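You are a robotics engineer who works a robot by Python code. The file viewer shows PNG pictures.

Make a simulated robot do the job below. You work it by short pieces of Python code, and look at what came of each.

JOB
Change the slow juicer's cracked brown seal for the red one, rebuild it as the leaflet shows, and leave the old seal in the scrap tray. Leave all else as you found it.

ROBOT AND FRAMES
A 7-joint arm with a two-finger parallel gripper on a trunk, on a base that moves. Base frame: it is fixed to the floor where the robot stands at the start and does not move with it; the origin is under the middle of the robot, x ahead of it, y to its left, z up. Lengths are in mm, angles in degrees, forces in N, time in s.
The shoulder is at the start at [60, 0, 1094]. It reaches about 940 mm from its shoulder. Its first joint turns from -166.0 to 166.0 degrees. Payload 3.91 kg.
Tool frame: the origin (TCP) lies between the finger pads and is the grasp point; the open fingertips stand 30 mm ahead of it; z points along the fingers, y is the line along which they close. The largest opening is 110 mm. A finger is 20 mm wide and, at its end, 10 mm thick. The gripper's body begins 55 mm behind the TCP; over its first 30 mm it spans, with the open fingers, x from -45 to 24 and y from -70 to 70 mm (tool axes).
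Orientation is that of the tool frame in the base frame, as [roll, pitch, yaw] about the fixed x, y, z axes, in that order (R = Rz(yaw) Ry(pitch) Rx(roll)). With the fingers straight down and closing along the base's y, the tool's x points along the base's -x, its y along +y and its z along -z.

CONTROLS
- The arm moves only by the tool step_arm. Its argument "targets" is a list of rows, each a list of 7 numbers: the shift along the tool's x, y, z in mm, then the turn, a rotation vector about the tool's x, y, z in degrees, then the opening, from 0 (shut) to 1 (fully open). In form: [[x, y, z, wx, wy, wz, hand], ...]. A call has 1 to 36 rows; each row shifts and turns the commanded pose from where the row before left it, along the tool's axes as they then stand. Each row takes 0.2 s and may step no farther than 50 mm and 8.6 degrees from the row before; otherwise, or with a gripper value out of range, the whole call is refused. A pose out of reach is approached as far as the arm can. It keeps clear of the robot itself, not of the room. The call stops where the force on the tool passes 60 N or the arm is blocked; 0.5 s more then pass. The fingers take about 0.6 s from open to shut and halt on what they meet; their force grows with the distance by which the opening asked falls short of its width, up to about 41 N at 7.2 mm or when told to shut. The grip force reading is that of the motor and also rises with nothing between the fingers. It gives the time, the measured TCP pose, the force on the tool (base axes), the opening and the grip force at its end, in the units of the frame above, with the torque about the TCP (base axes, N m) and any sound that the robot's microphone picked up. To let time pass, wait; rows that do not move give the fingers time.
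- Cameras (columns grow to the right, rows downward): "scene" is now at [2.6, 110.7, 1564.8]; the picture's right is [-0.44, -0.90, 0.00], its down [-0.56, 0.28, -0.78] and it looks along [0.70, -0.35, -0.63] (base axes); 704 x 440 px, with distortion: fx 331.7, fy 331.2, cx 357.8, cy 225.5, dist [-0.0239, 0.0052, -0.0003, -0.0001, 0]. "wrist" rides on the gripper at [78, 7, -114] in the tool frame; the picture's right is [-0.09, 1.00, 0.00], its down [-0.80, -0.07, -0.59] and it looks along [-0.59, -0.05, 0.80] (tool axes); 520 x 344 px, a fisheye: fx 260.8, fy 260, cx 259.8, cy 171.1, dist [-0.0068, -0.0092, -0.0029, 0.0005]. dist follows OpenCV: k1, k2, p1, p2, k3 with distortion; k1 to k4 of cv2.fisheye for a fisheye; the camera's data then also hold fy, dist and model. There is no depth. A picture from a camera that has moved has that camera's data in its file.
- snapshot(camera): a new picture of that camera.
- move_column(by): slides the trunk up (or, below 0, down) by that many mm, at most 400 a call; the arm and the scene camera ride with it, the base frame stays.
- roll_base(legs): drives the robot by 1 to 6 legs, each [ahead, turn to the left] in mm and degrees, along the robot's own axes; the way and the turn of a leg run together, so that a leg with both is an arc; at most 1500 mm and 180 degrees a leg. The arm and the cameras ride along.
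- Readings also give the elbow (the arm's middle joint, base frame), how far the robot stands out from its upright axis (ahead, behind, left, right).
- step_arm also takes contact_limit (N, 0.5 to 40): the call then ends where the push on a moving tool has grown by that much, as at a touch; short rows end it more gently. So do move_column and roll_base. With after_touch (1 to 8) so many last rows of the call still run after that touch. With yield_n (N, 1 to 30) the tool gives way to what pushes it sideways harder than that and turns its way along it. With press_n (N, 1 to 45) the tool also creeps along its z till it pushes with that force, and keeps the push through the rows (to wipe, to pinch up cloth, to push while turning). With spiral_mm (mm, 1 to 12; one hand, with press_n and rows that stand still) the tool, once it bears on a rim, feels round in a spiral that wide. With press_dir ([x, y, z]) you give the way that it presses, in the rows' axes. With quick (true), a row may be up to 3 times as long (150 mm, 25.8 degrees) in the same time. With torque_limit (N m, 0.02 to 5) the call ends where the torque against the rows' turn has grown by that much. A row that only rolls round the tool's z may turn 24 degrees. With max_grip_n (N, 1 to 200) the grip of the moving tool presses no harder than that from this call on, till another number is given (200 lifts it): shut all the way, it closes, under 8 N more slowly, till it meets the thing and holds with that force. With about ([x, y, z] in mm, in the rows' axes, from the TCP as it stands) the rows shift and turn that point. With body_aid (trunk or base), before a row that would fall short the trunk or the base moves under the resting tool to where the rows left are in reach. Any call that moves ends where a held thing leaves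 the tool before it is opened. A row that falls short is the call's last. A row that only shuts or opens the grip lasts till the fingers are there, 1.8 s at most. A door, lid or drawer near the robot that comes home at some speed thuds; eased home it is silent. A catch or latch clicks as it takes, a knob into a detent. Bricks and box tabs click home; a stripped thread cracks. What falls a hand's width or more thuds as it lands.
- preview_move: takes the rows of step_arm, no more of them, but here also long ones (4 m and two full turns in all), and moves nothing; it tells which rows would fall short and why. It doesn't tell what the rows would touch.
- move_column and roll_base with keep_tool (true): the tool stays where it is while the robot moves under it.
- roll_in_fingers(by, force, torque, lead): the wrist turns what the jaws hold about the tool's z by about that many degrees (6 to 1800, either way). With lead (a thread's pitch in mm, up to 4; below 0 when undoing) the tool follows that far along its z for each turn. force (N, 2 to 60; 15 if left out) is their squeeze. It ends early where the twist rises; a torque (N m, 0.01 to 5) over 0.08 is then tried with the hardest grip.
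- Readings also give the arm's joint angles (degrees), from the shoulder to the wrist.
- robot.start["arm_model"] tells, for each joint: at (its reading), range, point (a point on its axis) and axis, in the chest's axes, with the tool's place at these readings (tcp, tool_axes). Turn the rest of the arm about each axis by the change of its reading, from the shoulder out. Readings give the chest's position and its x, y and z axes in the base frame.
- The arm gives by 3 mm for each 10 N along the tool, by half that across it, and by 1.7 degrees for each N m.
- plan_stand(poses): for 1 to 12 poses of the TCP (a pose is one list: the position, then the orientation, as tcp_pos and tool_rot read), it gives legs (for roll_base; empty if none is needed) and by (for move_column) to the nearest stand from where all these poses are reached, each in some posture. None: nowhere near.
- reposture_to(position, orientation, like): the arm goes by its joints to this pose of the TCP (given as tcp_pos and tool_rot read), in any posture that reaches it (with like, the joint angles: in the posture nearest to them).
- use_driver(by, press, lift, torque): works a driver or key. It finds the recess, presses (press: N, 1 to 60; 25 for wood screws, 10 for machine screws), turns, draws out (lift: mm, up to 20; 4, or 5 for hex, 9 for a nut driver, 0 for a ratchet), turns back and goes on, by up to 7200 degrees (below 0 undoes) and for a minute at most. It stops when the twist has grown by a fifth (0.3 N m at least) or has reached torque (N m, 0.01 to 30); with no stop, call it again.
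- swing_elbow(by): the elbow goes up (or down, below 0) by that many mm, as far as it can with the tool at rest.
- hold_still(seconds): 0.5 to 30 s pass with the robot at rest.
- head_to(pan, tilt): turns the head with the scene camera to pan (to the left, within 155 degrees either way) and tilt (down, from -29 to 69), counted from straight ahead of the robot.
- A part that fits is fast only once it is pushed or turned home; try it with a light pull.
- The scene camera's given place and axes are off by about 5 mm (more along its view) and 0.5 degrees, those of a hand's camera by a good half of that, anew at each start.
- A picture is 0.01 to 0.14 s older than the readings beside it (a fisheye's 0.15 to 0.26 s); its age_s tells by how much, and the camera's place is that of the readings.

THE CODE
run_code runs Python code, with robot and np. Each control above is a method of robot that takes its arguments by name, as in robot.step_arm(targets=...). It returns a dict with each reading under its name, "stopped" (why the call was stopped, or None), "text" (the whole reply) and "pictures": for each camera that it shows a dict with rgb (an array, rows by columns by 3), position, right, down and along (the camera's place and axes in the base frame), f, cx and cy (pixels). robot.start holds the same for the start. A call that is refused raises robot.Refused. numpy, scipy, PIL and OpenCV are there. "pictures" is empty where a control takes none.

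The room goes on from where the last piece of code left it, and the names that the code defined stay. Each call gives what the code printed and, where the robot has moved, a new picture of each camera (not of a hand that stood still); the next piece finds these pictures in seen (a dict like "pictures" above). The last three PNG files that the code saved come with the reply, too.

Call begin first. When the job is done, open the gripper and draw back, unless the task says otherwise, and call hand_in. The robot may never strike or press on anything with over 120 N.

Request:
begin()

```text
The code runs in /workdir/runs/start0.
time_s: 0.0
tcp_pos: [195.0, -277.2, 1191.4]
tool_rot: [-180.0, 0.0, 180.0]
force: [0.7, -0.1, -0.2]
wrist_torque: [0.03, 0.01, 0.01]
finger_gap: 110.1
finger_force: 0.1
joint angles: [13.3, -15.6, -41.6, 119.7, -10.8, 72.4, -50.5]
elbow: [-19.3, -3.9, 1469.4]
trunk travel left (down, up): [-539.0, 71.0]
robot x, y, heading: [2.3, -0.1, 0.1]
stands out: [250.0, 250.0, 258.0, 348.0]
chest position: [-0.7, 0.2, 1093.6]
chest axes: [[1.0, 0.0, 0.0], [0.0, 1.0, 0.0], [0.0, 0.0, 1.0]]
head pan, tilt: [-26.4, 39.1]
at 0 s; pictures: scene, wrist
```

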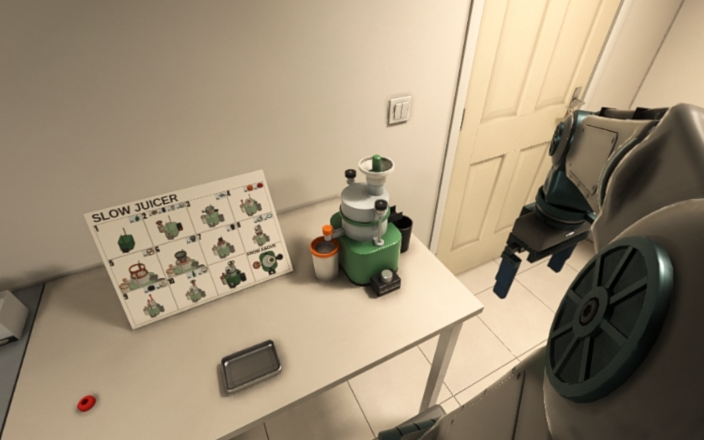

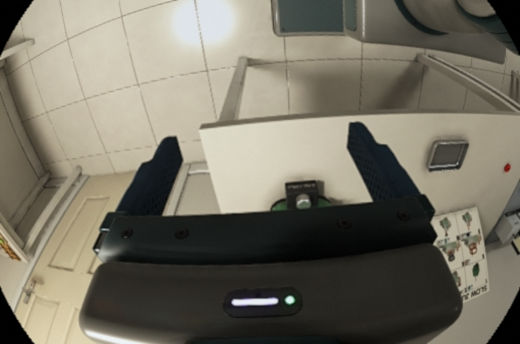

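```python
import numpy as np, cv2
from PIL import Image
print(robot.start.keys())
for k,v in robot.start.items():
    if k not in ('pictures',): print(k, v)
p=robot.start['pictures']
for c in p:
    print(c,{k:v for k,v in p[c].items() if k!='rgb'})
def save(name,rgb,box=None,s=2):
    im=Image.fromarray(np.asarray(rgb).astype(np.uint8))
    if box is not None: im=im.crop(box)
    im=im.resize((int(im.width*s),int(im.height*s)),Image.BICUBIC)
    im.save(name)
save('a.png',p['scene']['rgb'],(70,150,310,340),5)
save('b.png',p['scene']['rgb'],(290,140,440,310),6)
```

```text
dict_keys(['stopped', 'text', 'time_s', 'tcp_pos', 'tool_rot', 'force', 'wrist_torque', 'finger_gap', 'finger_force', 'joint angles', 'elbow', 'trunk travel left (down, up)', 'robot x, y, heading', 'stands out', 'chest position', 'chest axes', 'head pan, tilt', 'pictures', 'arm_model'])
stopped None
text time_s: 0.0
tcp_pos: [195.0, -277.2, 1191.4]
tool_rot: [-180.0, 0.0, 180.0]
force: [0.7, -0.1, -0.2]
wrist_torque: [0.03, 0.01, 0.01]
finger_gap: 110.1
finger_force: 0.1
joint angles: [13.3, -15.6, -41.6, 119.7, -10.8, 72.4, -50.5]
elbow: [-19.3, -3.9, 1469.4]
trunk travel left (down, up): [-539.0, 71.0]
robot x, y, heading: [2.3, -0.1, 0.1]
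stands out: [250.0, 250.0, 258.0, 348.0]
chest position: [-0.7, 0.2, 1093.6]
chest axes: [[1.0, 0.0, 0.0], [0.0, 1.0, 0.0], [0.0, 0.0, 1.0]]
head pan, tilt: [-26.4, 39.1]
time_s 0.0
tcp_pos [195.0, -277.2, 1191.4]
tool_rot [-180.0, 0.0, 180.0]
force [0.7, -0.1, -0.2]
wrist_torque [0.03, 0.01, 0.01]
finger_gap 110.1
finger_force 0.1
joint angles [13.3, -15.6, -41.6, 119.7, -10.8, 72.4, -50.5]
elbow [-19.3, -3.9, 1469.4]
trunk travel left (down, up) [-539.0, 71.0]
robot x, y, heading [2.3, -0.1, 0.1]
stands out [250.0, 250.0, 258.0, 348.0]
chest position [-0.7, 0.2, 1093.6]
chest axes [[1.0, 0.0, 0.0], [0.0, 1.0, 0.0], [0.0, 0.0, 1.0]]
head pan, tilt [-26.4, 39.1]
arm_model {'at': [13.32, -15.6, -41.57, 119.74, -10.79, 72.35, -50.53], 'range': [[-164.0, 164.0], [-84.0, 118.0], [-147.0, 147.0], [2.0, 147.0], [-164.0, 164.0], [-115.0, 115.0], [-172.0, 172.0]], 'point': [[60.0, 0.0, -159.9], [60.0, 0.0, 0.1], [30.2, 7.1, 109.9], [-18.7, -7.2, 373.7], [50.9, -102.7, 375.1], [195.1, -277.8, 302.9], [195.1, -277.8, 232.9]], 'axis': [[0.0, 0.0, -1.0], [0.2305, 0.9731, 0.0], [-0.2616, 0.062, 0.9632], [0.7943, 0.5807, 0.1784], [0.6058, -0.7355, -0.3032], [0.7719, 0.6358, -0.0001], [-0.0001, 0.0, -1.0]], 'slides': [False, False, False, False, False, False, False], 'tcp': [195.1, -277.8, 97.9], 'tool_axes': [[-1.0, -0.0001, 0.0001], [-0.0001, 1.0, 0.0], [-0.0001, 0.0, -1.0]]}
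scene {'position': array([   2.6,  110.7, 1564.8]), 'right': array([-0.4448, -0.8956,  0.    ]), 'down': array([-0.5643,  0.2803, -0.7765]), 'along': array([ 0.6955, -0.3454, -0.6301]), 'f': 331.7, 'cx': 357.8, 'cy': 225.5, 'fy': 331.2, 'dist': array([-0.0239,  0.0052, -0.0003, -0.0001,  0.    ]), 'model': 'radial', 'age_s': 0.122}
wrist {'position': array([ 116.5, -271.4, 1306.3]), 'right': array([0.0886, 0.996 , 0.0012]), 'down': array([ 0.8003, -0.0719,  0.5953]), 'along': array([ 0.593 , -0.0518, -0.8035]), 'f': 260.8, 'cx': 259.8, 'cy': 171.1, 'fy': 260.0, 'dist': array([-0.0068, -0.0092, -0.0029,  0.0005]), 'model': 'fisheye', 'age_s': 0.215}
at 0 s; pictures: a.png, b.png
```

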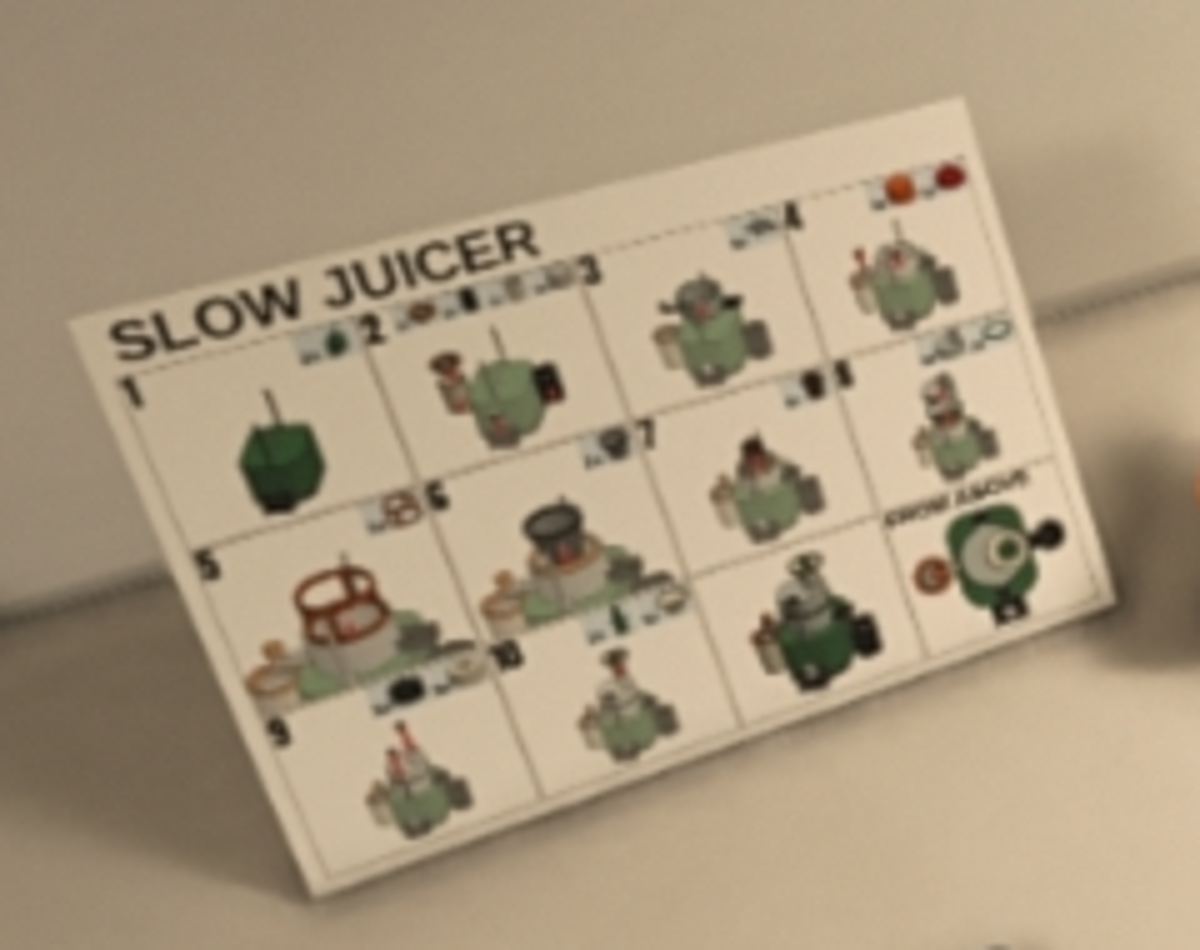

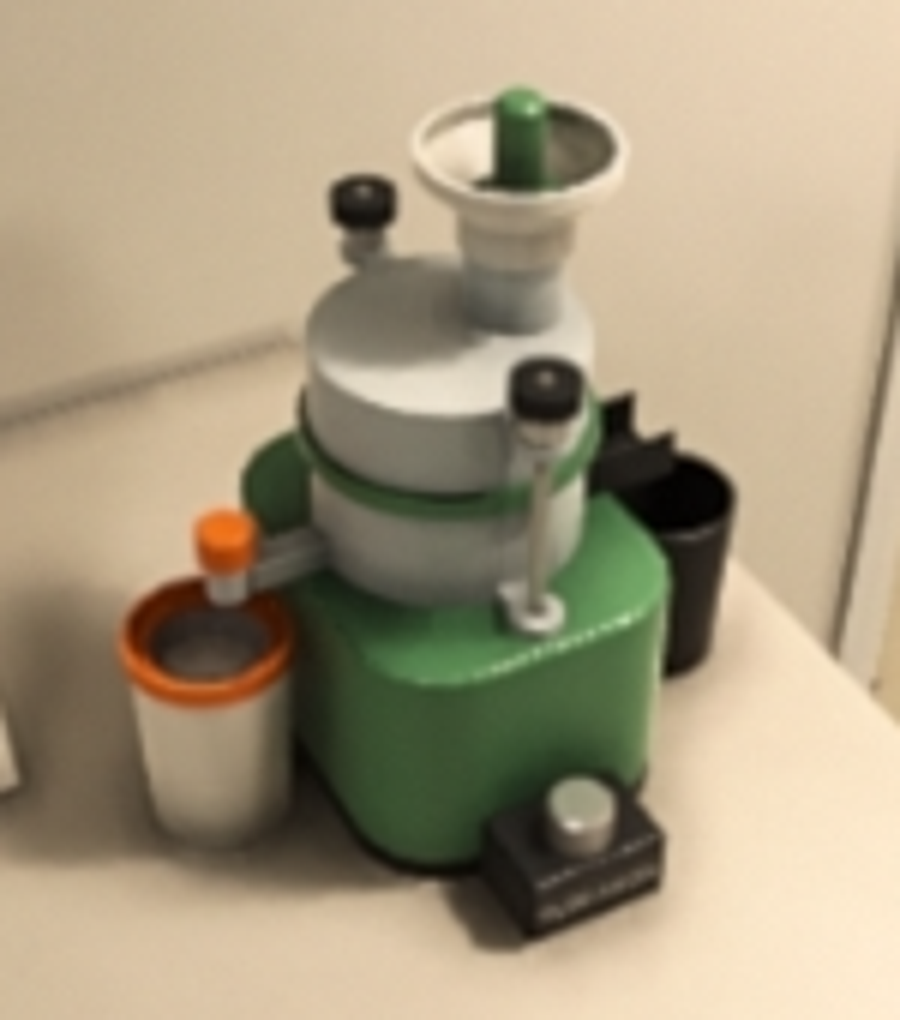

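```python
from scipy.spatial.transform import Rotation as Rot
def Kof(c): return np.array([[c['f'],0,c['cx']],[0,c.get('fy',c['f']),c['cy']],[0,0,1.]])
def Rc(c): 
    M=np.stack([c['right'],c['down'],c['along']],1)
    u,s,vt=np.linalg.svd(M); return u@vt
def ray(c,u,v):
    pt=np.array([[[u,v]]],float)
    if c['model']=='fisheye':
        x=(u-c['cx'])/c['f'];y=(v-c['cy'])/c['fy'];td=np.hypot(x,y);k=c['dist'];t=td
        for _ in range(20):
            t=td/(1+k[0]*t**2+k[1]*t**4+k[2]*t**6+k[3]*t**8)
        d=np.array([np.sin(t)*x/max(td,1e-9),np.sin(t)*y/max(td,1e-9),np.cos(t)])
    else:
        q=cv2.undistortPoints(pt,Kof(c),np.array(c['dist'],float))[0,0]; d=np.array([q[0],q[1],1.])
    d=Rc(c)@d; return np.array(c['position'],float),d/np.linalg.norm(d)
def proj(c,P):
    P=np.atleast_2d(np.array(P,float)); q=(P-c['position'])@Rc(c)
    if c['model']=='fisheye':
        r=np.hypot(q[:,0],q[:,1]);t=np.arctan2(r,q[:,2]);k=c['dist']
        td=t*(1+k[0]*t**2+k[1]*t**4+k[2]*t**6+k[3]*t**8)
        x=td*q[:,0]/np.maximum(r,1e-9);y=td*q[:,1]/np.maximum(r,1e-9)
    else:
        x=q[:,0]/q[:,2];y=q[:,1]/q[:,2];k=c['dist'];r2=x*x+y*y
        f=1+k[0]*r2+k[1]*r2**2+k[4]*r2**3
        x,y=x*f+2*k[2]*x*y+k[3]*(r2+2*x*x),y*f+k[2]*(r2+2*y*y)+2*k[3]*x*y
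    return np.stack([c['cx']+c['f']*x,c['cy']+c['fy']*y],1)
def tri(*obs):
    A=np.zeros((3,3));b=np.zeros(3);rs=[]
    for c,u,v in obs:
        o,d=ray(c,u,v);M=np.eye(3)-np.outer(d,d);A+=M;b+=M@o;rs.append((o,M))
    P=np.linalg.solve(A,b)
    return P.round(1),[round(float(np.linalg.norm(M@(P-o))),1) for o,M in rs]
def onz(c,u,v,z):
    o,d=ray(c,u,v);return (o+d*(z-o[2])/d[2]).round(1)
S0=p['scene'];W0=p['wrist']
print(tri((S0,87,403),(W0,507,167)))
print(tri((S0,251,367),(W0,447,154)))
print(tri((S0,484,308),(W0,200,125)))
print(tri((S0,387,274),(W0,303,202)))
```

```text
(array([498.6, 475.6, 867.5]), [3.8, 3.8])
(array([430.8, 158.1, 869.1]), [2.1, 2.1])
(array([ 316.7, -398.5,  883.9]), [2.7, 2.7])
(array([ 490. , -216.2,  925.1]), [4.7, 4.7])
at 0 s; pictures: none, as the robot has not moved
```

```python
for n,(u,v) in dict(tcorner=(484,308),tfront=(225,438),tback_r=(345,197),tback_l=(45,283),leafBL=(133,329),leafBR=(293,271),seal=(87,403),tray=(251,367),cup=(326,276),base=(365,287),dial=(380,296)).items():
    print(n,onz(S0,u,v,870))
print(tri((S0,83,213),(W0,488,290)))
print(onz(W0,200,125,870),onz(W0,510,113,870))
```

```text
tcorner [ 326.2 -409.8  870. ]
tfront [314.3 233.1 870. ]
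tback_r [ 941.6 -302.5  870. ]
tback_l [928.3 621.4 870. ]
leafBL [654.7 394.4 870. ]
leafBR [667.2 -13.4 870. ]
seal [501.5 475.  870. ]
tray [432.7 157.9 870. ]
cup [607.8 -90.4 870. ]
base [ 523.8 -169.9  870. ]
dial [ 478.9 -191.2  870. ]
(array([ 804.3,  405. , 1117.7]), [5.4, 5.4])
[ 320.2 -402.3  870. ] [307.4 373.  870. ]
at 0 s; pictures: none, as the robot has not moved
```

```python
R0=np.diag([-1.,1,-1])
def Rt(yaw=0,tilt=0,roll=0):
    return Rot.from_euler('z',yaw,degrees=True).as_matrix()@Rot.from_euler('y',-tilt,degrees=True).as_matrix()@R0@Rot.from_euler('z',roll,degrees=True).as_matrix()
class St: pass
st=St(); st.r=robot.start; st.hand=1.0
def upd(r):
    if 'tcp_pos' in r: st.r=r
    return r
def P(): return np.array(st.r['tcp_pos'],float)
def RR(): return Rot.from_euler('xyz',st.r['tool_rot'],degrees=True).as_matrix()
def eul(R): return Rot.from_matrix(R).as_euler('xyz',degrees=True)
def show(r=None,tag=''):
    r=r or st.r
    ex={k:v for k,v in r.items() if k not in ('text','pictures','stopped','time_s','tcp_pos','tool_rot','force','wrist_torque','finger_gap','finger_force','joint angles','elbow','trunk travel left (down, up)','robot x, y, heading','stands out','chest position','chest axes','head pan, tilt','arm_model')}
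    print(tag,'t',r['time_s'],'p',r['tcp_pos'],'rot',r['tool_rot'],'F',r['force'],'T',r['wrist_torque'],'gap',r['finger_gap'],'gf',r['finger_force'],'STOP:'+str(r['stopped']) if r['stopped'] else '',ex if ex else '')
def mkrows(p0,Ra,p1,Rb,hand,step=40,rot=7.5,n=None):
    rv=Rot.from_matrix(Ra.T@Rb).as_rotvec(degrees=True)
    d=np.array(p1,float)-p0
    if n is None: n=max(1,int(np.ceil(np.linalg.norm(d)/step-1e-9)),int(np.ceil(np.linalg.norm(rv)/rot-1e-9)))
    rows=[];R=Ra.copy();dR=Rot.from_rotvec(rv/n,degrees=True).as_matrix()
    for i in range(n):
        rows.append([*(R.T@d/n).tolist(),*(rv/n).tolist(),float(hand)]);R=R@dR
    return rows
def run(rows,quiet=False,**kw):
    for i in range(0,len(rows),36):
        r=upd(robot.step_arm(targets=rows[i:i+36],**kw))
        if r['stopped']: break
    st.hand=rows[-1][6]
    if not quiet or r['stopped']: show(r)
    return r
def go(pos=None,R=None,hand=None,step=35,rot=7,quiet=False,**kw):
    pos=P() if pos is None else np.array(pos,float); R=RR() if R is None else R
    hand=st.hand if hand is None else hand
    return run(mkrows(P(),RR(),pos,R,hand,step,rot),quiet,**kw)
def rel(d,step=35,hand=None,quiet=False,**kw):
    hand=st.hand if hand is None else hand
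    return run(mkrows(P(),RR(),P()+np.array(d,float),RR(),hand,step),quiet,**kw)
def grip(mm,n=2,quiet=False,**kw):
    return run([[0,0,0,0,0,0,min(1,max(0,mm/110))]]*n,quiet,**kw)
def prev(pos,R):
    r=robot.preview_move(targets=mkrows(P(),RR(),pos,R,st.hand,n=4));print(r['text']);return r
pics={}
def snap(cam='wrist',name=None):
    r=robot.snapshot(camera=cam); c=r['pictures'][cam]
    if name: pics[name]=c
    return c
def campose(campos,R): return np.array(campos,float)-R@np.array([78,7,-114.])
prev([380,-50,1260],Rt())
r=go([330,-200,1270],Rt())
r=go([450,150,1230],Rt(0,25))
print(r['text'])
```

```text
every row is in reach
 t 1.5 p [330.1, -196.4, 1271.1] rot [-179.9, -0.1, 180.0] F [0.0, -0.2, 0.1] T [0.03, -0.01, 0.01] gap 110.1 gf 0.0  {"joints allow a turn about the tool's z of": [210.0, -200.0]}
 t 4.2 p [452.1, 145.3, 1229.5] rot [179.9, 24.9, -180.0] F [-0.1, -0.1, -0.4] T [-0.01, 0.0, -0.03] gap 110.1 gf 0.0  {"joints allow a turn about the tool's z of": [150.0, -200.0]}
time_s: 4.2
tcp_pos: [452.1, 145.3, 1229.5]
tool_rot: [179.9, 24.9, -180.0]
force: [-0.1, -0.1, -0.4]
wrist_torque: [-0.01, 0.0, -0.03]
finger_gap: 110.1
finger_force: 0.0
joint angles: [-8.1, -7.3, 15.6, 113.1, -10.0, 51.4, 28.6]
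elbow: [47.9, 7.0, 1472.7]
joints allow a turn about the tool's z of: [150.0, -200.0]
trunk travel left (down, up): [-539.0, 71.0]
robot x, y, heading: [2.3, -0.1, 0.1]
stands out: [474.0, 250.0, 258.0, 258.0]
chest position: [-0.7, 0.1, 1093.6]
chest axes: [[1.0, 0.0001, 0.0], [-0.0001, 1.0, 0.0001], [0.0, -0.0001, 1.0]]
head pan, tilt: [-26.4, 39.1]
at 4 s; pictures: scene, wrist
```

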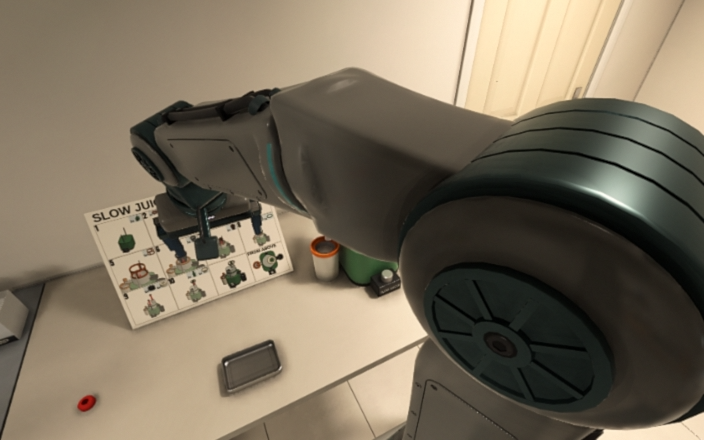

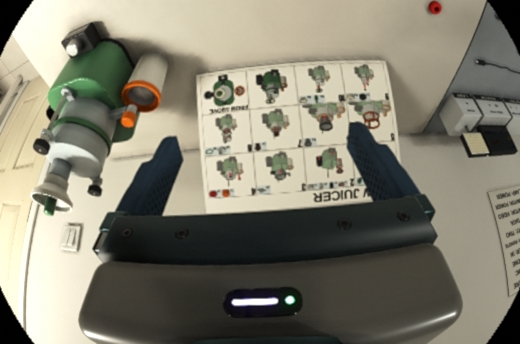

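```python
W1=seen['wrist']
BL=tri((S0,133,329),(W1,385,60));BR=tri((S0,293,271),(W1,197,74));print(BL,BR)
print(tri((S0,87,403),(W1,434,8),(W0,507,167)))
R=Rt(0,40)
go(campose([520,290,1130],R),R)
c=snap('wrist','L1')
Image.fromarray(c['rgb'][:215][::-1,::-1]).resize((1560,645),Image.BICUBIC).save('a.png')
```

```text
(array([614.8, 378.5, 919.6]), [5.7, 5.7]) (array([755.1, -27.4, 772.1]), [5.1, 5.1])
(array([505.7, 485.9, 864. ]), [7.2, 10.0, 6.8])
 t 6.3 p [651.4, 284.6, 1093.8] rot [179.8, 40.1, 179.7] F [-0.9, 0.1, -0.1] T [0.01, -0.05, 0.04] gap 110.1 gf 0.1  {"joints allow a turn about the tool's z of": [190.0, -250.0]}
at 6 s; pictures: scene, wrist, a.png
```

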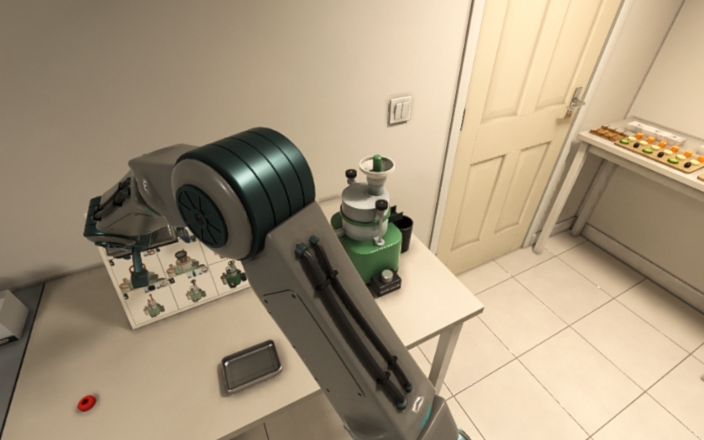

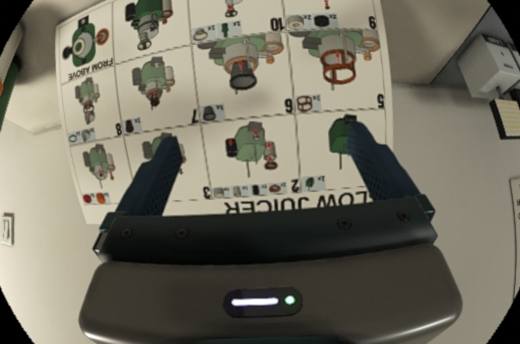

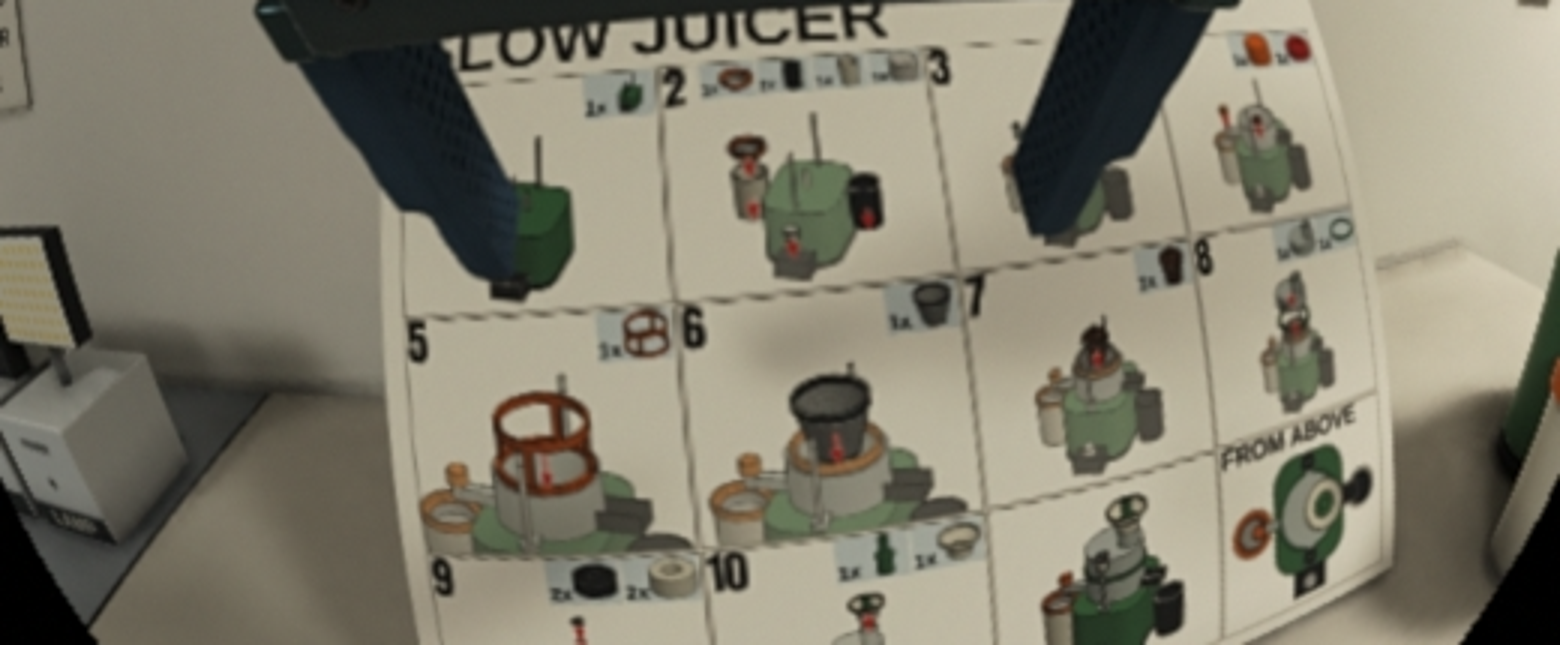

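```python
R=Rt(0,40)
go(campose([535,90,1120],R),R); c=snap('wrist','L2')
Image.fromarray(c['rgb'][:215][::-1,::-1]).resize((1560,645),Image.BICUBIC).save('a.png')
go(campose([490,90,1040],R),R); c=snap('wrist','L3')
Image.fromarray(c['rgb'][:215][::-1,::-1]).resize((1560,645),Image.BICUBIC).save('b.png')
go(campose([490,290,1040],R),R); c=snap('wrist','L4')
Image.fromarray(c['rgb'][:215][::-1,::-1]).resize((1560,645),Image.BICUBIC).save('c.png')
```

```text
t 8.0 p [671.7, 83.4, 1084.5] rot [-179.8, 39.9, -179.3] F [0.2, -0.3, -0.3] T [0.0, -0.01, -0.02] gap 110.1 gf 0.0  {"joints allow a turn about the tool's z of": [220.0, -240.0]}
 t 9.0 p [618.9, 83.6, 1002.0] rot [179.9, 40.0, 179.6] F [-0.4, 0.3, 0.3] T [0.01, 0.0, 0.03] gap 110.1 gf 0.1  {"joints allow a turn about the tool's z of": [240.0, -310.0]}
 t 10.7 p [627.8, 282.1, 1004.8] rot [-179.7, 39.9, -180.0] F [-0.5, 0.0, 0.3] T [-0.02, 0.01, 0.0] gap 110.1 gf 0.1  {"joints allow a turn about the tool's z of": [190.0, -270.0]}
at 11 s; pictures: scene, wrist, a.png, b.png, c.png
```

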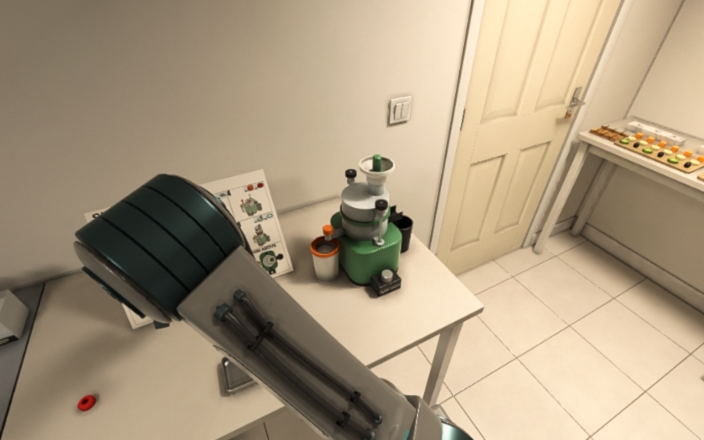

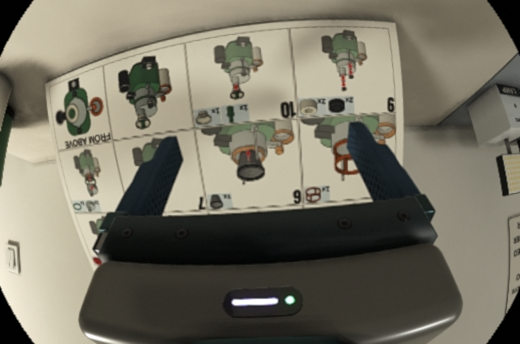

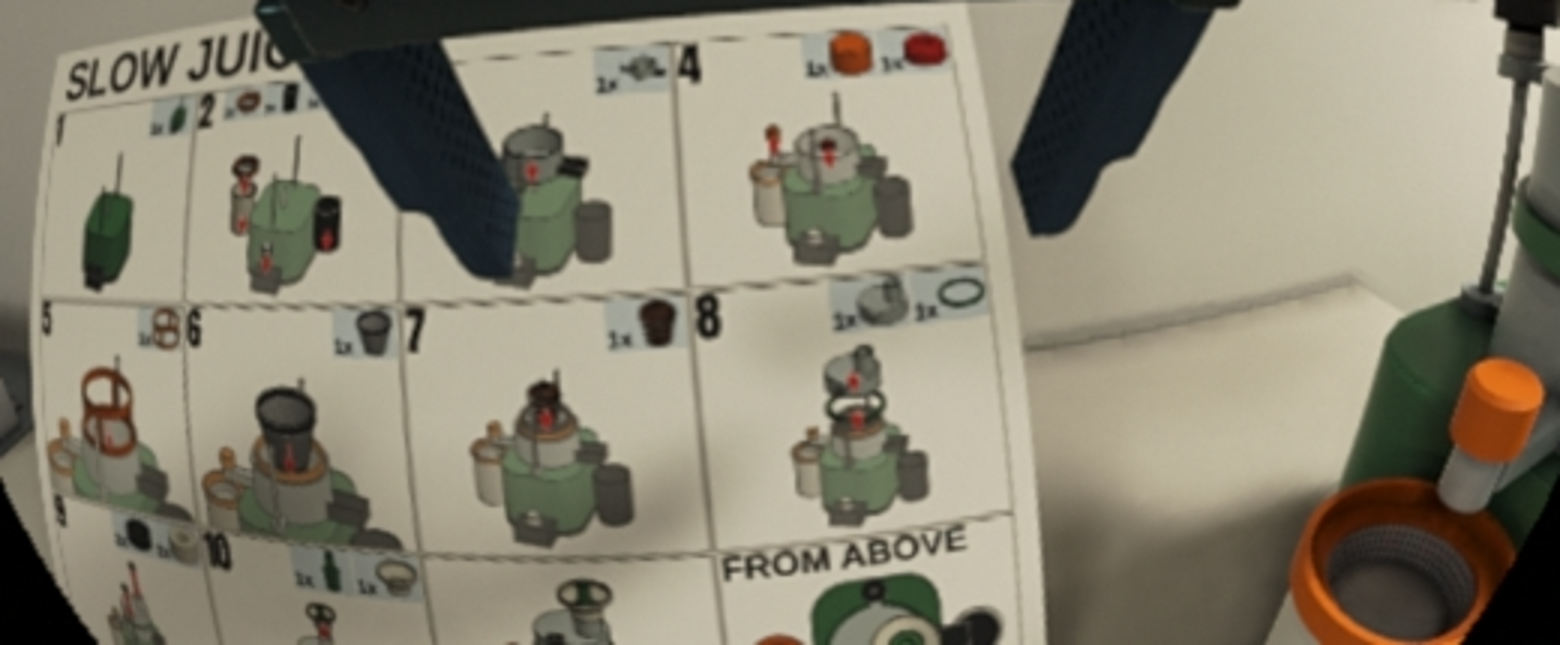

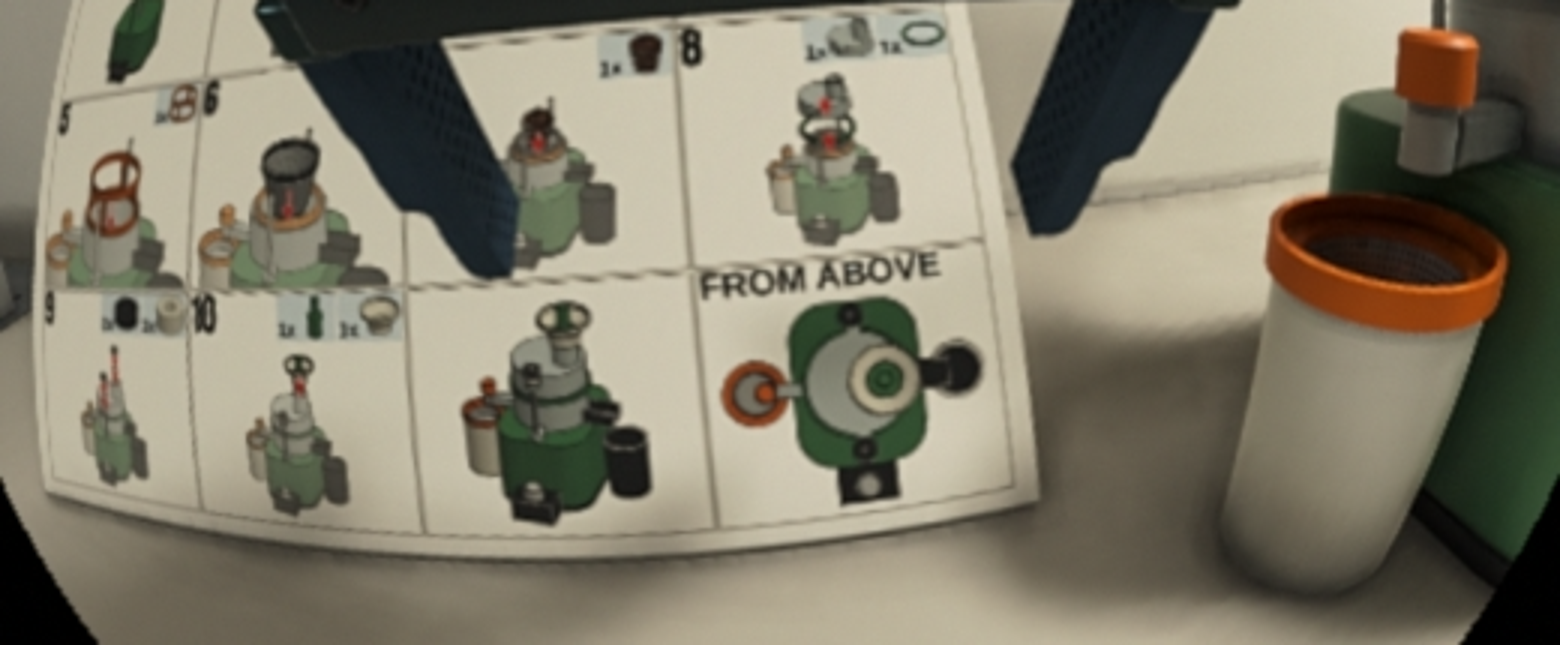

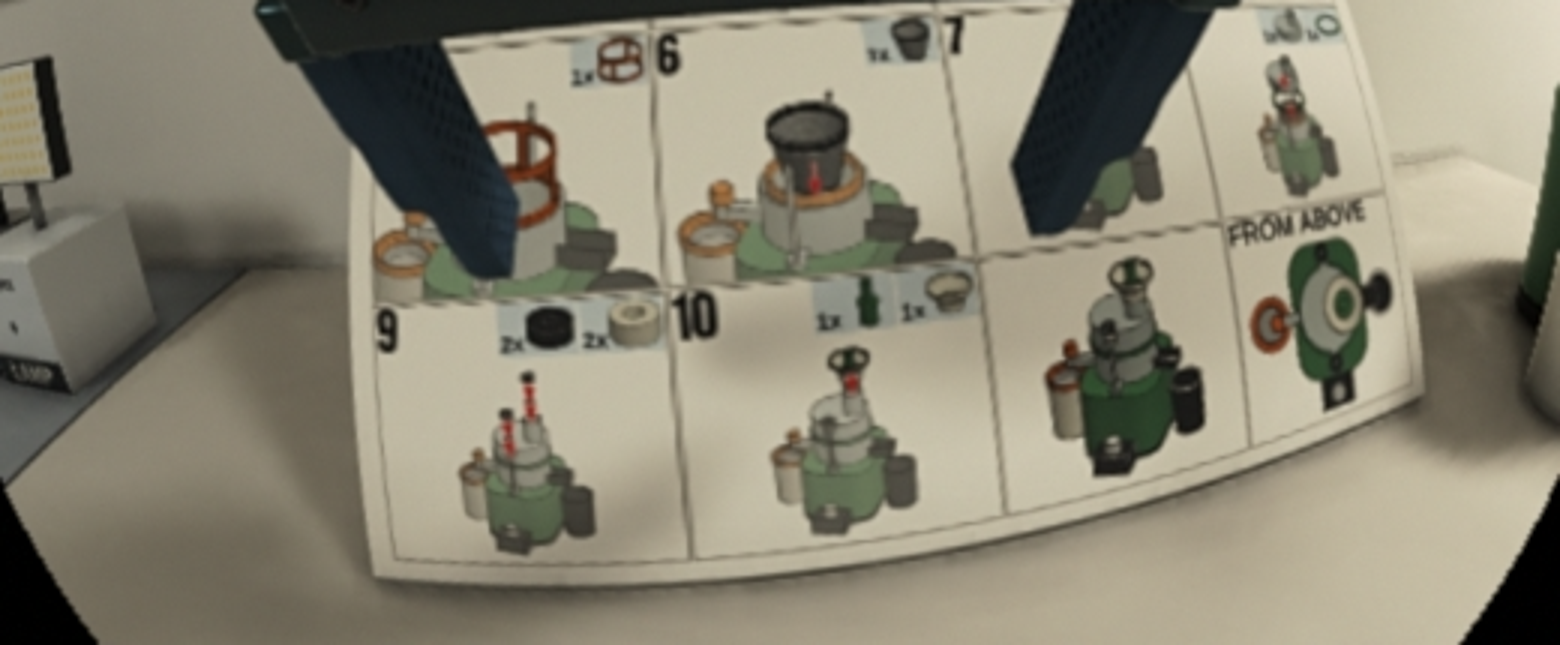

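```python
go([500,200,1130],Rt(0,40))
r=upd(robot.move_column(by=65));show()
R=Rt(-35,50)
go([480,-60,1160],R)
def flip(c,name,s=3,rows=215):
    Image.fromarray(c['rgb'][:rows][::-1,::-1]).resize((520*s,rows*s),Image.BICUBIC).save(name)
c=snap('wrist','J1');flip(c,'a.png')
print(st.r['text'])
```

```text
t 12.3 p [498.5, 201.4, 1127.5] rot [179.9, 40.4, -180.0] F [0.1, 0.0, -0.8] T [-0.03, -0.01, -0.03] gap 110.1 gf 0.0  {"joints allow a turn about the tool's z of": [100.0, -250.0]}
 t 13.6 p [498.3, 201.1, 1191.4] rot [180.0, 40.3, -180.0] F [0.4, 0.3, 0.0] T [-0.05, 0.0, 0.01] gap 110.1 gf 0.1  
 t 15.8 p [481.1, -60.4, 1158.7] rot [-180.0, 49.9, 145.3] F [0.6, -0.4, -1.4] T [0.0, 0.04, -0.03] gap 110.1 gf 0.2  {"joints allow a turn about the tool's z of": [40.0, -290.0]}
time_s: 15.8
tcp_pos: [481.1, -60.4, 1158.7]
tool_rot: [-180.0, 49.9, 145.3]
force: [0.6, -0.4, -1.4]
wrist_torque: [0.0, 0.04, -0.03]
finger_gap: 110.1
finger_force: 0.2
joint angles: [-37.8, 0.9, -32.4, 139.9, -94.8, 29.2, 124.4]
elbow: [99.6, 4.3, 1535.9]
joints allow a turn about the tool's z of: [40.0, -290.0]
trunk travel left (down, up): [-604.0, 6.0]
robot x, y, heading: [2.3, -0.1, 0.1]
stands out: [543.0, 250.0, 258.0, 258.0]
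chest position: [1.0, -0.5, 1158.6]
chest axes: [[1.0, 0.0, -0.0001], [0.0, 1.0, -0.0001], [0.0001, 0.0001, 1.0]]
head pan, tilt: [-26.4, 39.1]
at 16 s; pictures: scene, wrist, a.png
```

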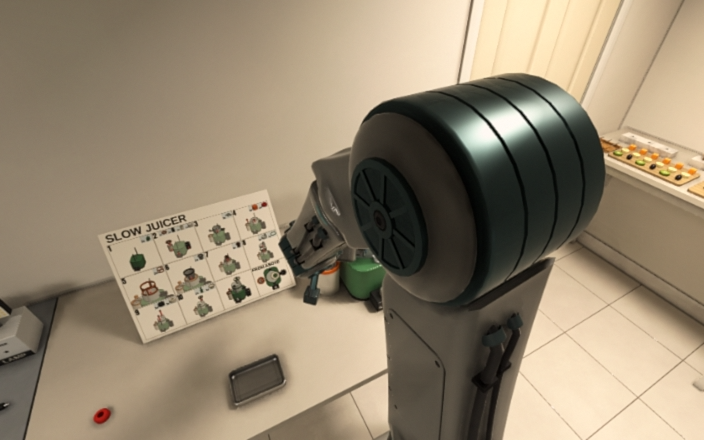

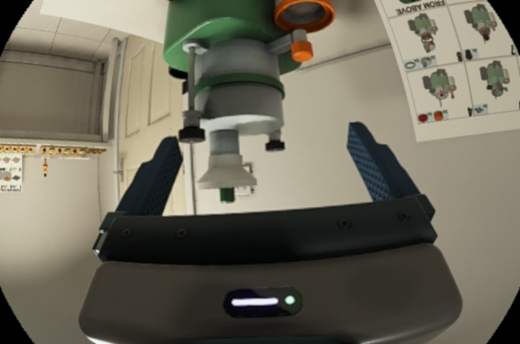

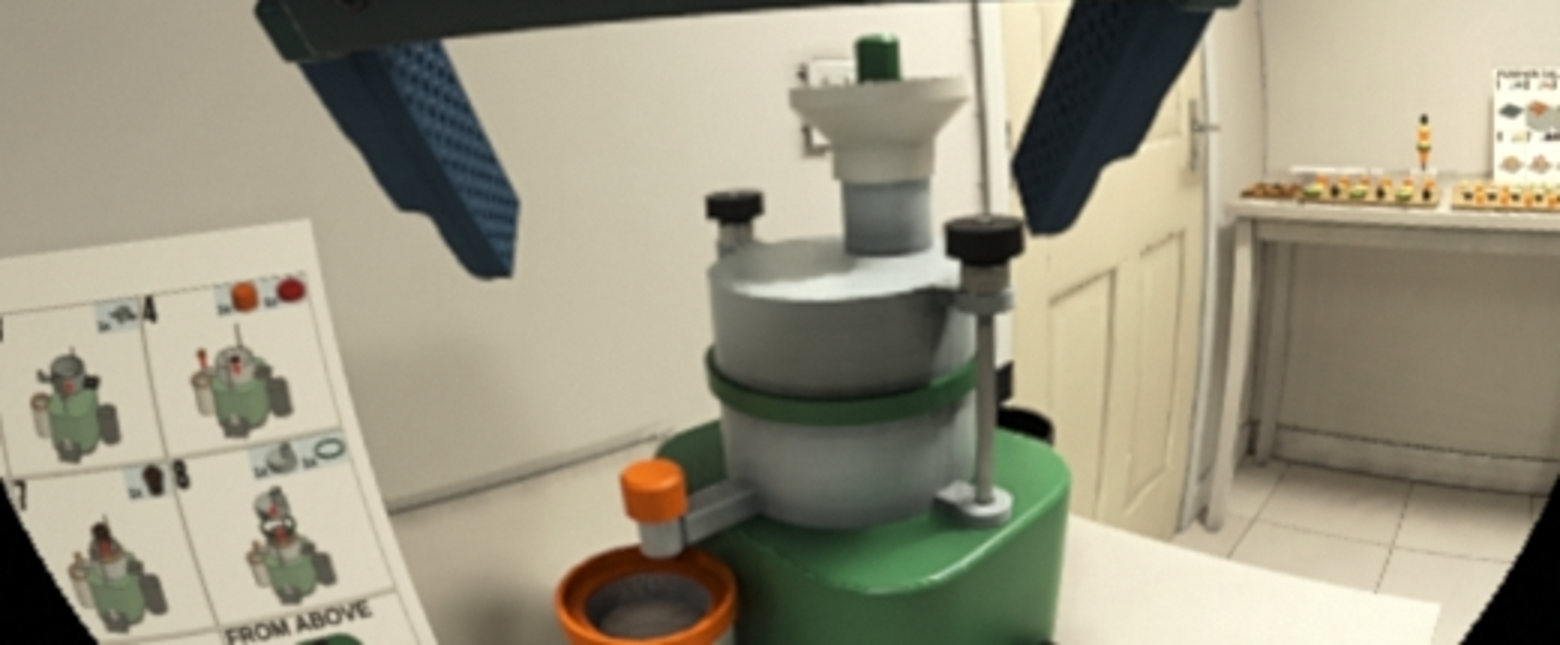

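```python
def uf(X,Y,s=3,rows=215): return 519-((X+.5)/s-.5), rows-1-((Y+.5)/s-.5)
def uc(X,Y,x0,y0,s): return x0+(X+.5)/s-.5,y0+(Y+.5)/s-.5
J1=pics['J1']
for n,a,b in [('near',(547,378),(985,220)),('far',(364,190),(735,193)),('push',(521,98),(877,36)),('cap',(226,525),(652,470))]:
    print(n,tri((S0,*uc(*a,290,140,6)),(J1,*uf(*b))))
R=Rt(0,40)
go([430,-150,1200],R)
go([440,-215,1130],R)
c=snap('wrist','J2');flip(c,'a.png')
go([440,-215,1290],Rt(0,20))
go([500,-215,1290],Rt(0,10))
c=snap('wrist','J3');flip(c,'b.png')
```

```text
near (array([ 559.9, -225.1, 1111.4]), [2.6, 2.6])
far (array([ 726.7, -221.8, 1111.4]), [4.0, 4.0])
push (array([ 640.3, -252.8, 1190.7]), [3.8, 3.8])
cap (array([ 653.4, -116.7, 1006.7]), [4.8, 4.8])
 t 17.5 p [427.5, -147.5, 1201.5] rot [179.8, 40.0, 179.9] F [1.0, -0.2, 0.2] T [-0.03, 0.0, -0.02] gap 110.1 gf 0.1  {"joints allow a turn about the tool's z of": [240.0, -220.0]}
 t 18.5 p [439.1, -217.5, 1130.0] rot [179.9, 40.1, 179.7] F [0.4, 0.1, 0.4] T [0.01, 0.0, 0.02] gap 110.1 gf 0.0  {"joints allow a turn about the tool's z of": [270.0, -200.0]}
 t 20.0 p [445.1, -214.9, 1291.0] rot [180.0, 19.7, -179.9] F [0.2, -0.6, 0.2] T [-0.03, -0.01, -0.02] gap 110.1 gf 0.1  {"joints allow a turn about the tool's z of": [210.0, -200.0]}
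 t 20.9 p [500.0, -217.6, 1289.2] rot [-180.0, 10.0, -179.9] F [-0.1, -0.6, 0.4] T [-0.02, -0.03, 0.0] gap 110.1 gf 0.0  {"joints allow a turn about the tool's z of": [190.0, -200.0]}
at 21 s; pictures: scene, wrist, a.png, b.png
```

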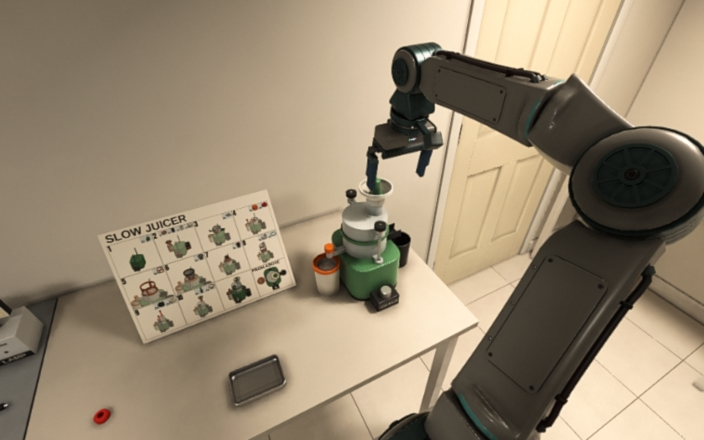

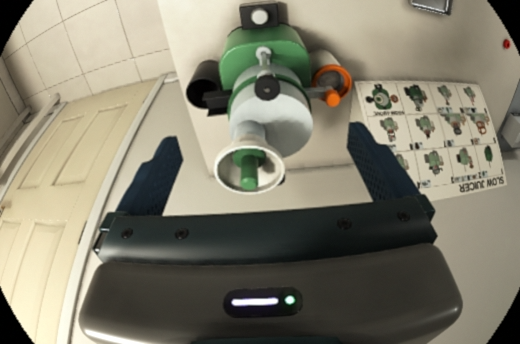

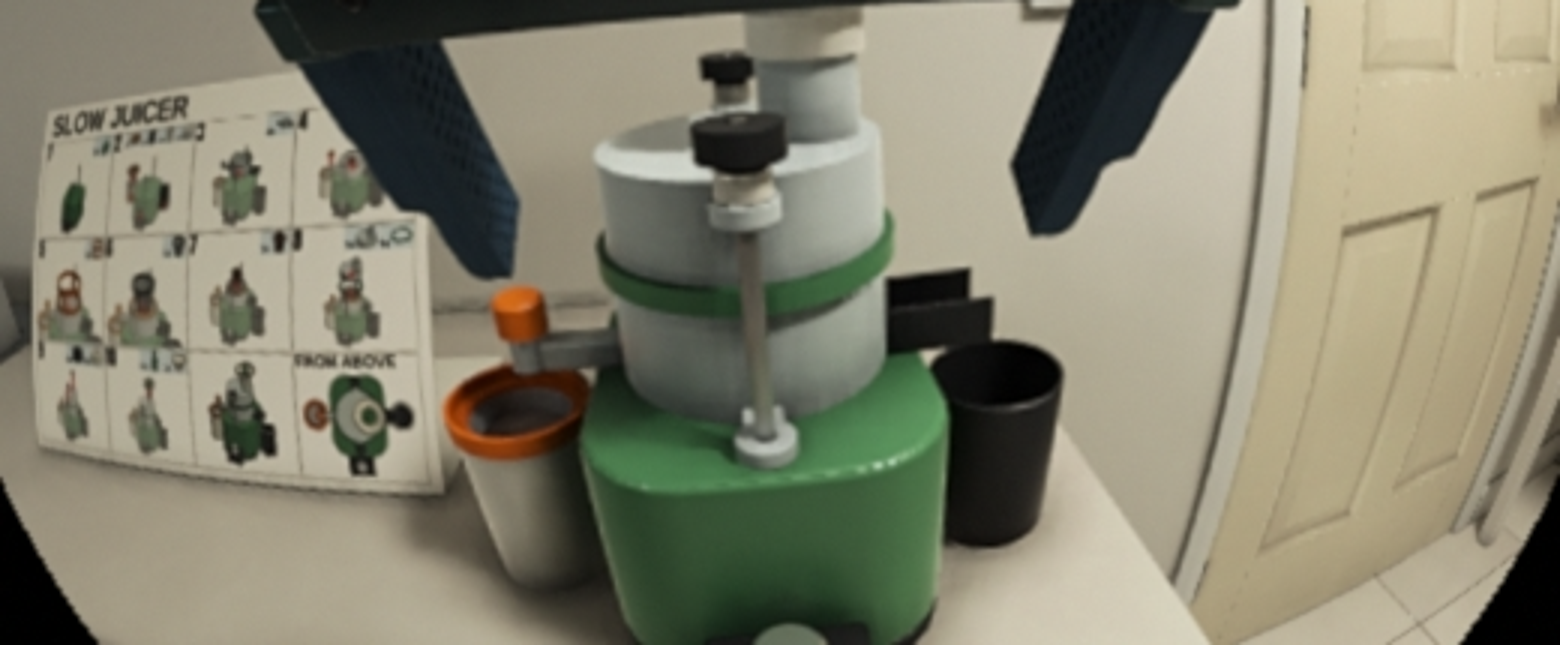

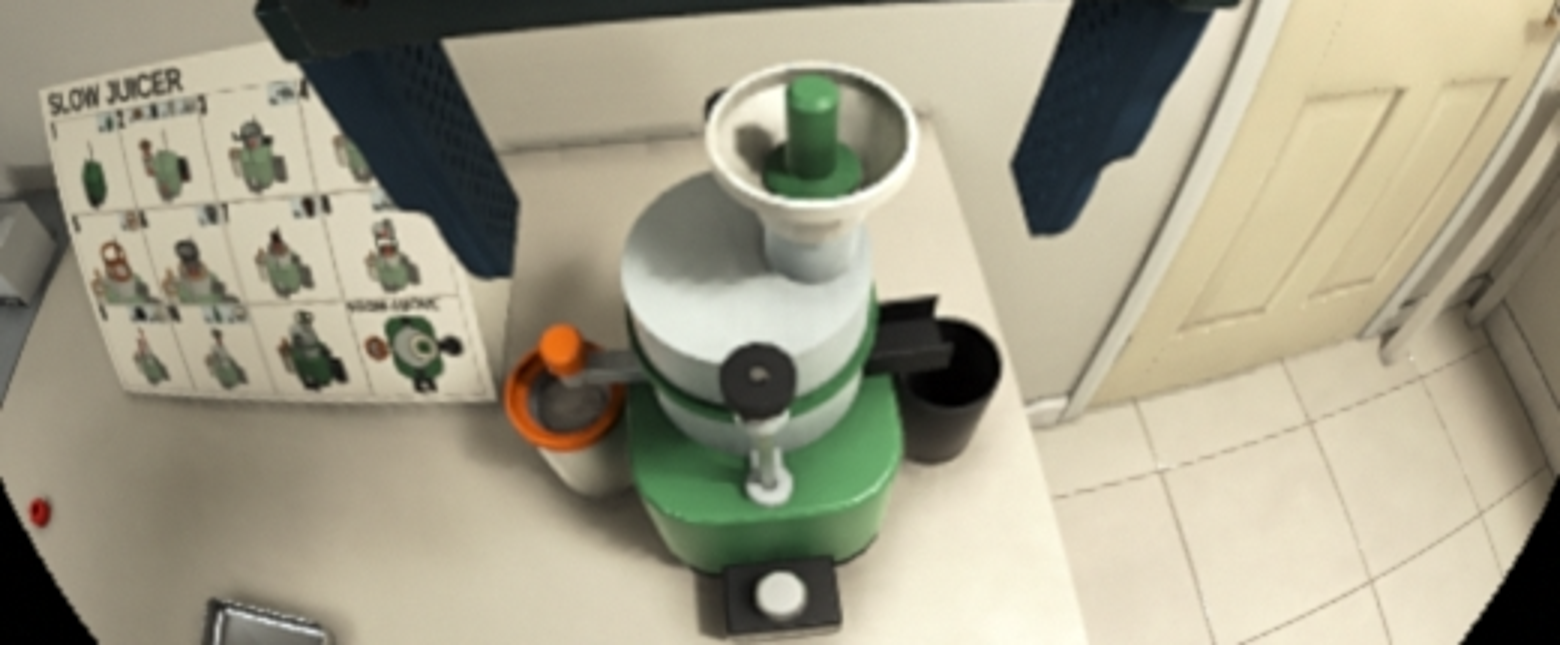

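```python
go([480,-215,1310],Rt(0,0))
r=upd(robot.roll_base(legs=[[50,0]]));print(r['text'])
views=[]
def look(name,pos,R,**kw):
    go(pos,R,quiet=True,**kw); robot.hold_still(seconds=0.5)
    rr=robot.snapshot(camera='wrist'); c=rr['pictures']['wrist']
    upd(rr); c=dict(c); c['P']=P(); c['R']=RR(); pics[name]=c; return c
rr=robot.snapshot(camera='wrist');print(rr.keys())
for pos,R in [([600,-215,1290],Rt(0,0)),([640,-215,1290],Rt(60,0)),([640,-215,1290],Rt(-60,0)),([640,-215,1290],Rt(-90,0)),([640,-215,1290],Rt(90,0)),([720,-215,1200],Rt(0,0))]: prev(pos,R)
```

```text
t 21.6 p [479.4, -213.8, 1310.3] rot [-179.8, 0.1, 179.6] F [-0.4, -0.9, 0.2] T [-0.02, -0.01, -0.03] gap 110.1 gf 0.0  {"joints allow a turn about the tool's z of": [190.0, -190.0]}
time_s: 23.0
tcp_pos: [527.7, -212.8, 1309.3]
tool_rot: [-179.8, 0.1, 179.6]
force: [0.2, 0.5, 0.1]
wrist_torque: [0.0, 0.01, 0.04]
finger_gap: 110.1
finger_force: 0.1
joint angles: [-98.3, -35.9, -91.6, 85.4, -36.1, 92.7, 4.6]
elbow: [182.8, -215.3, 1467.0]
trunk travel left (down, up): [-604.0, 6.0]
robot x, y, heading: [53.9, 2.7, 0.0]
stands out: [523.0, 250.0, 258.0, 293.0]
chest position: [50.0, -0.6, 1160.3]
chest axes: [[1.0, -0.0002, 0.0003], [0.0002, 1.0, 0.0], [-0.0003, 0.0, 1.0]]
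head pan, tilt: [-26.4, 39.1]
dict_keys(['stopped', 'text', 'taken', 'pictures'])
every row is in reach
every row is in reach
every row is in reach
every row is in reach
every row is in reach
every row is in reach
at 23 s; pictures: scene, wrist
```

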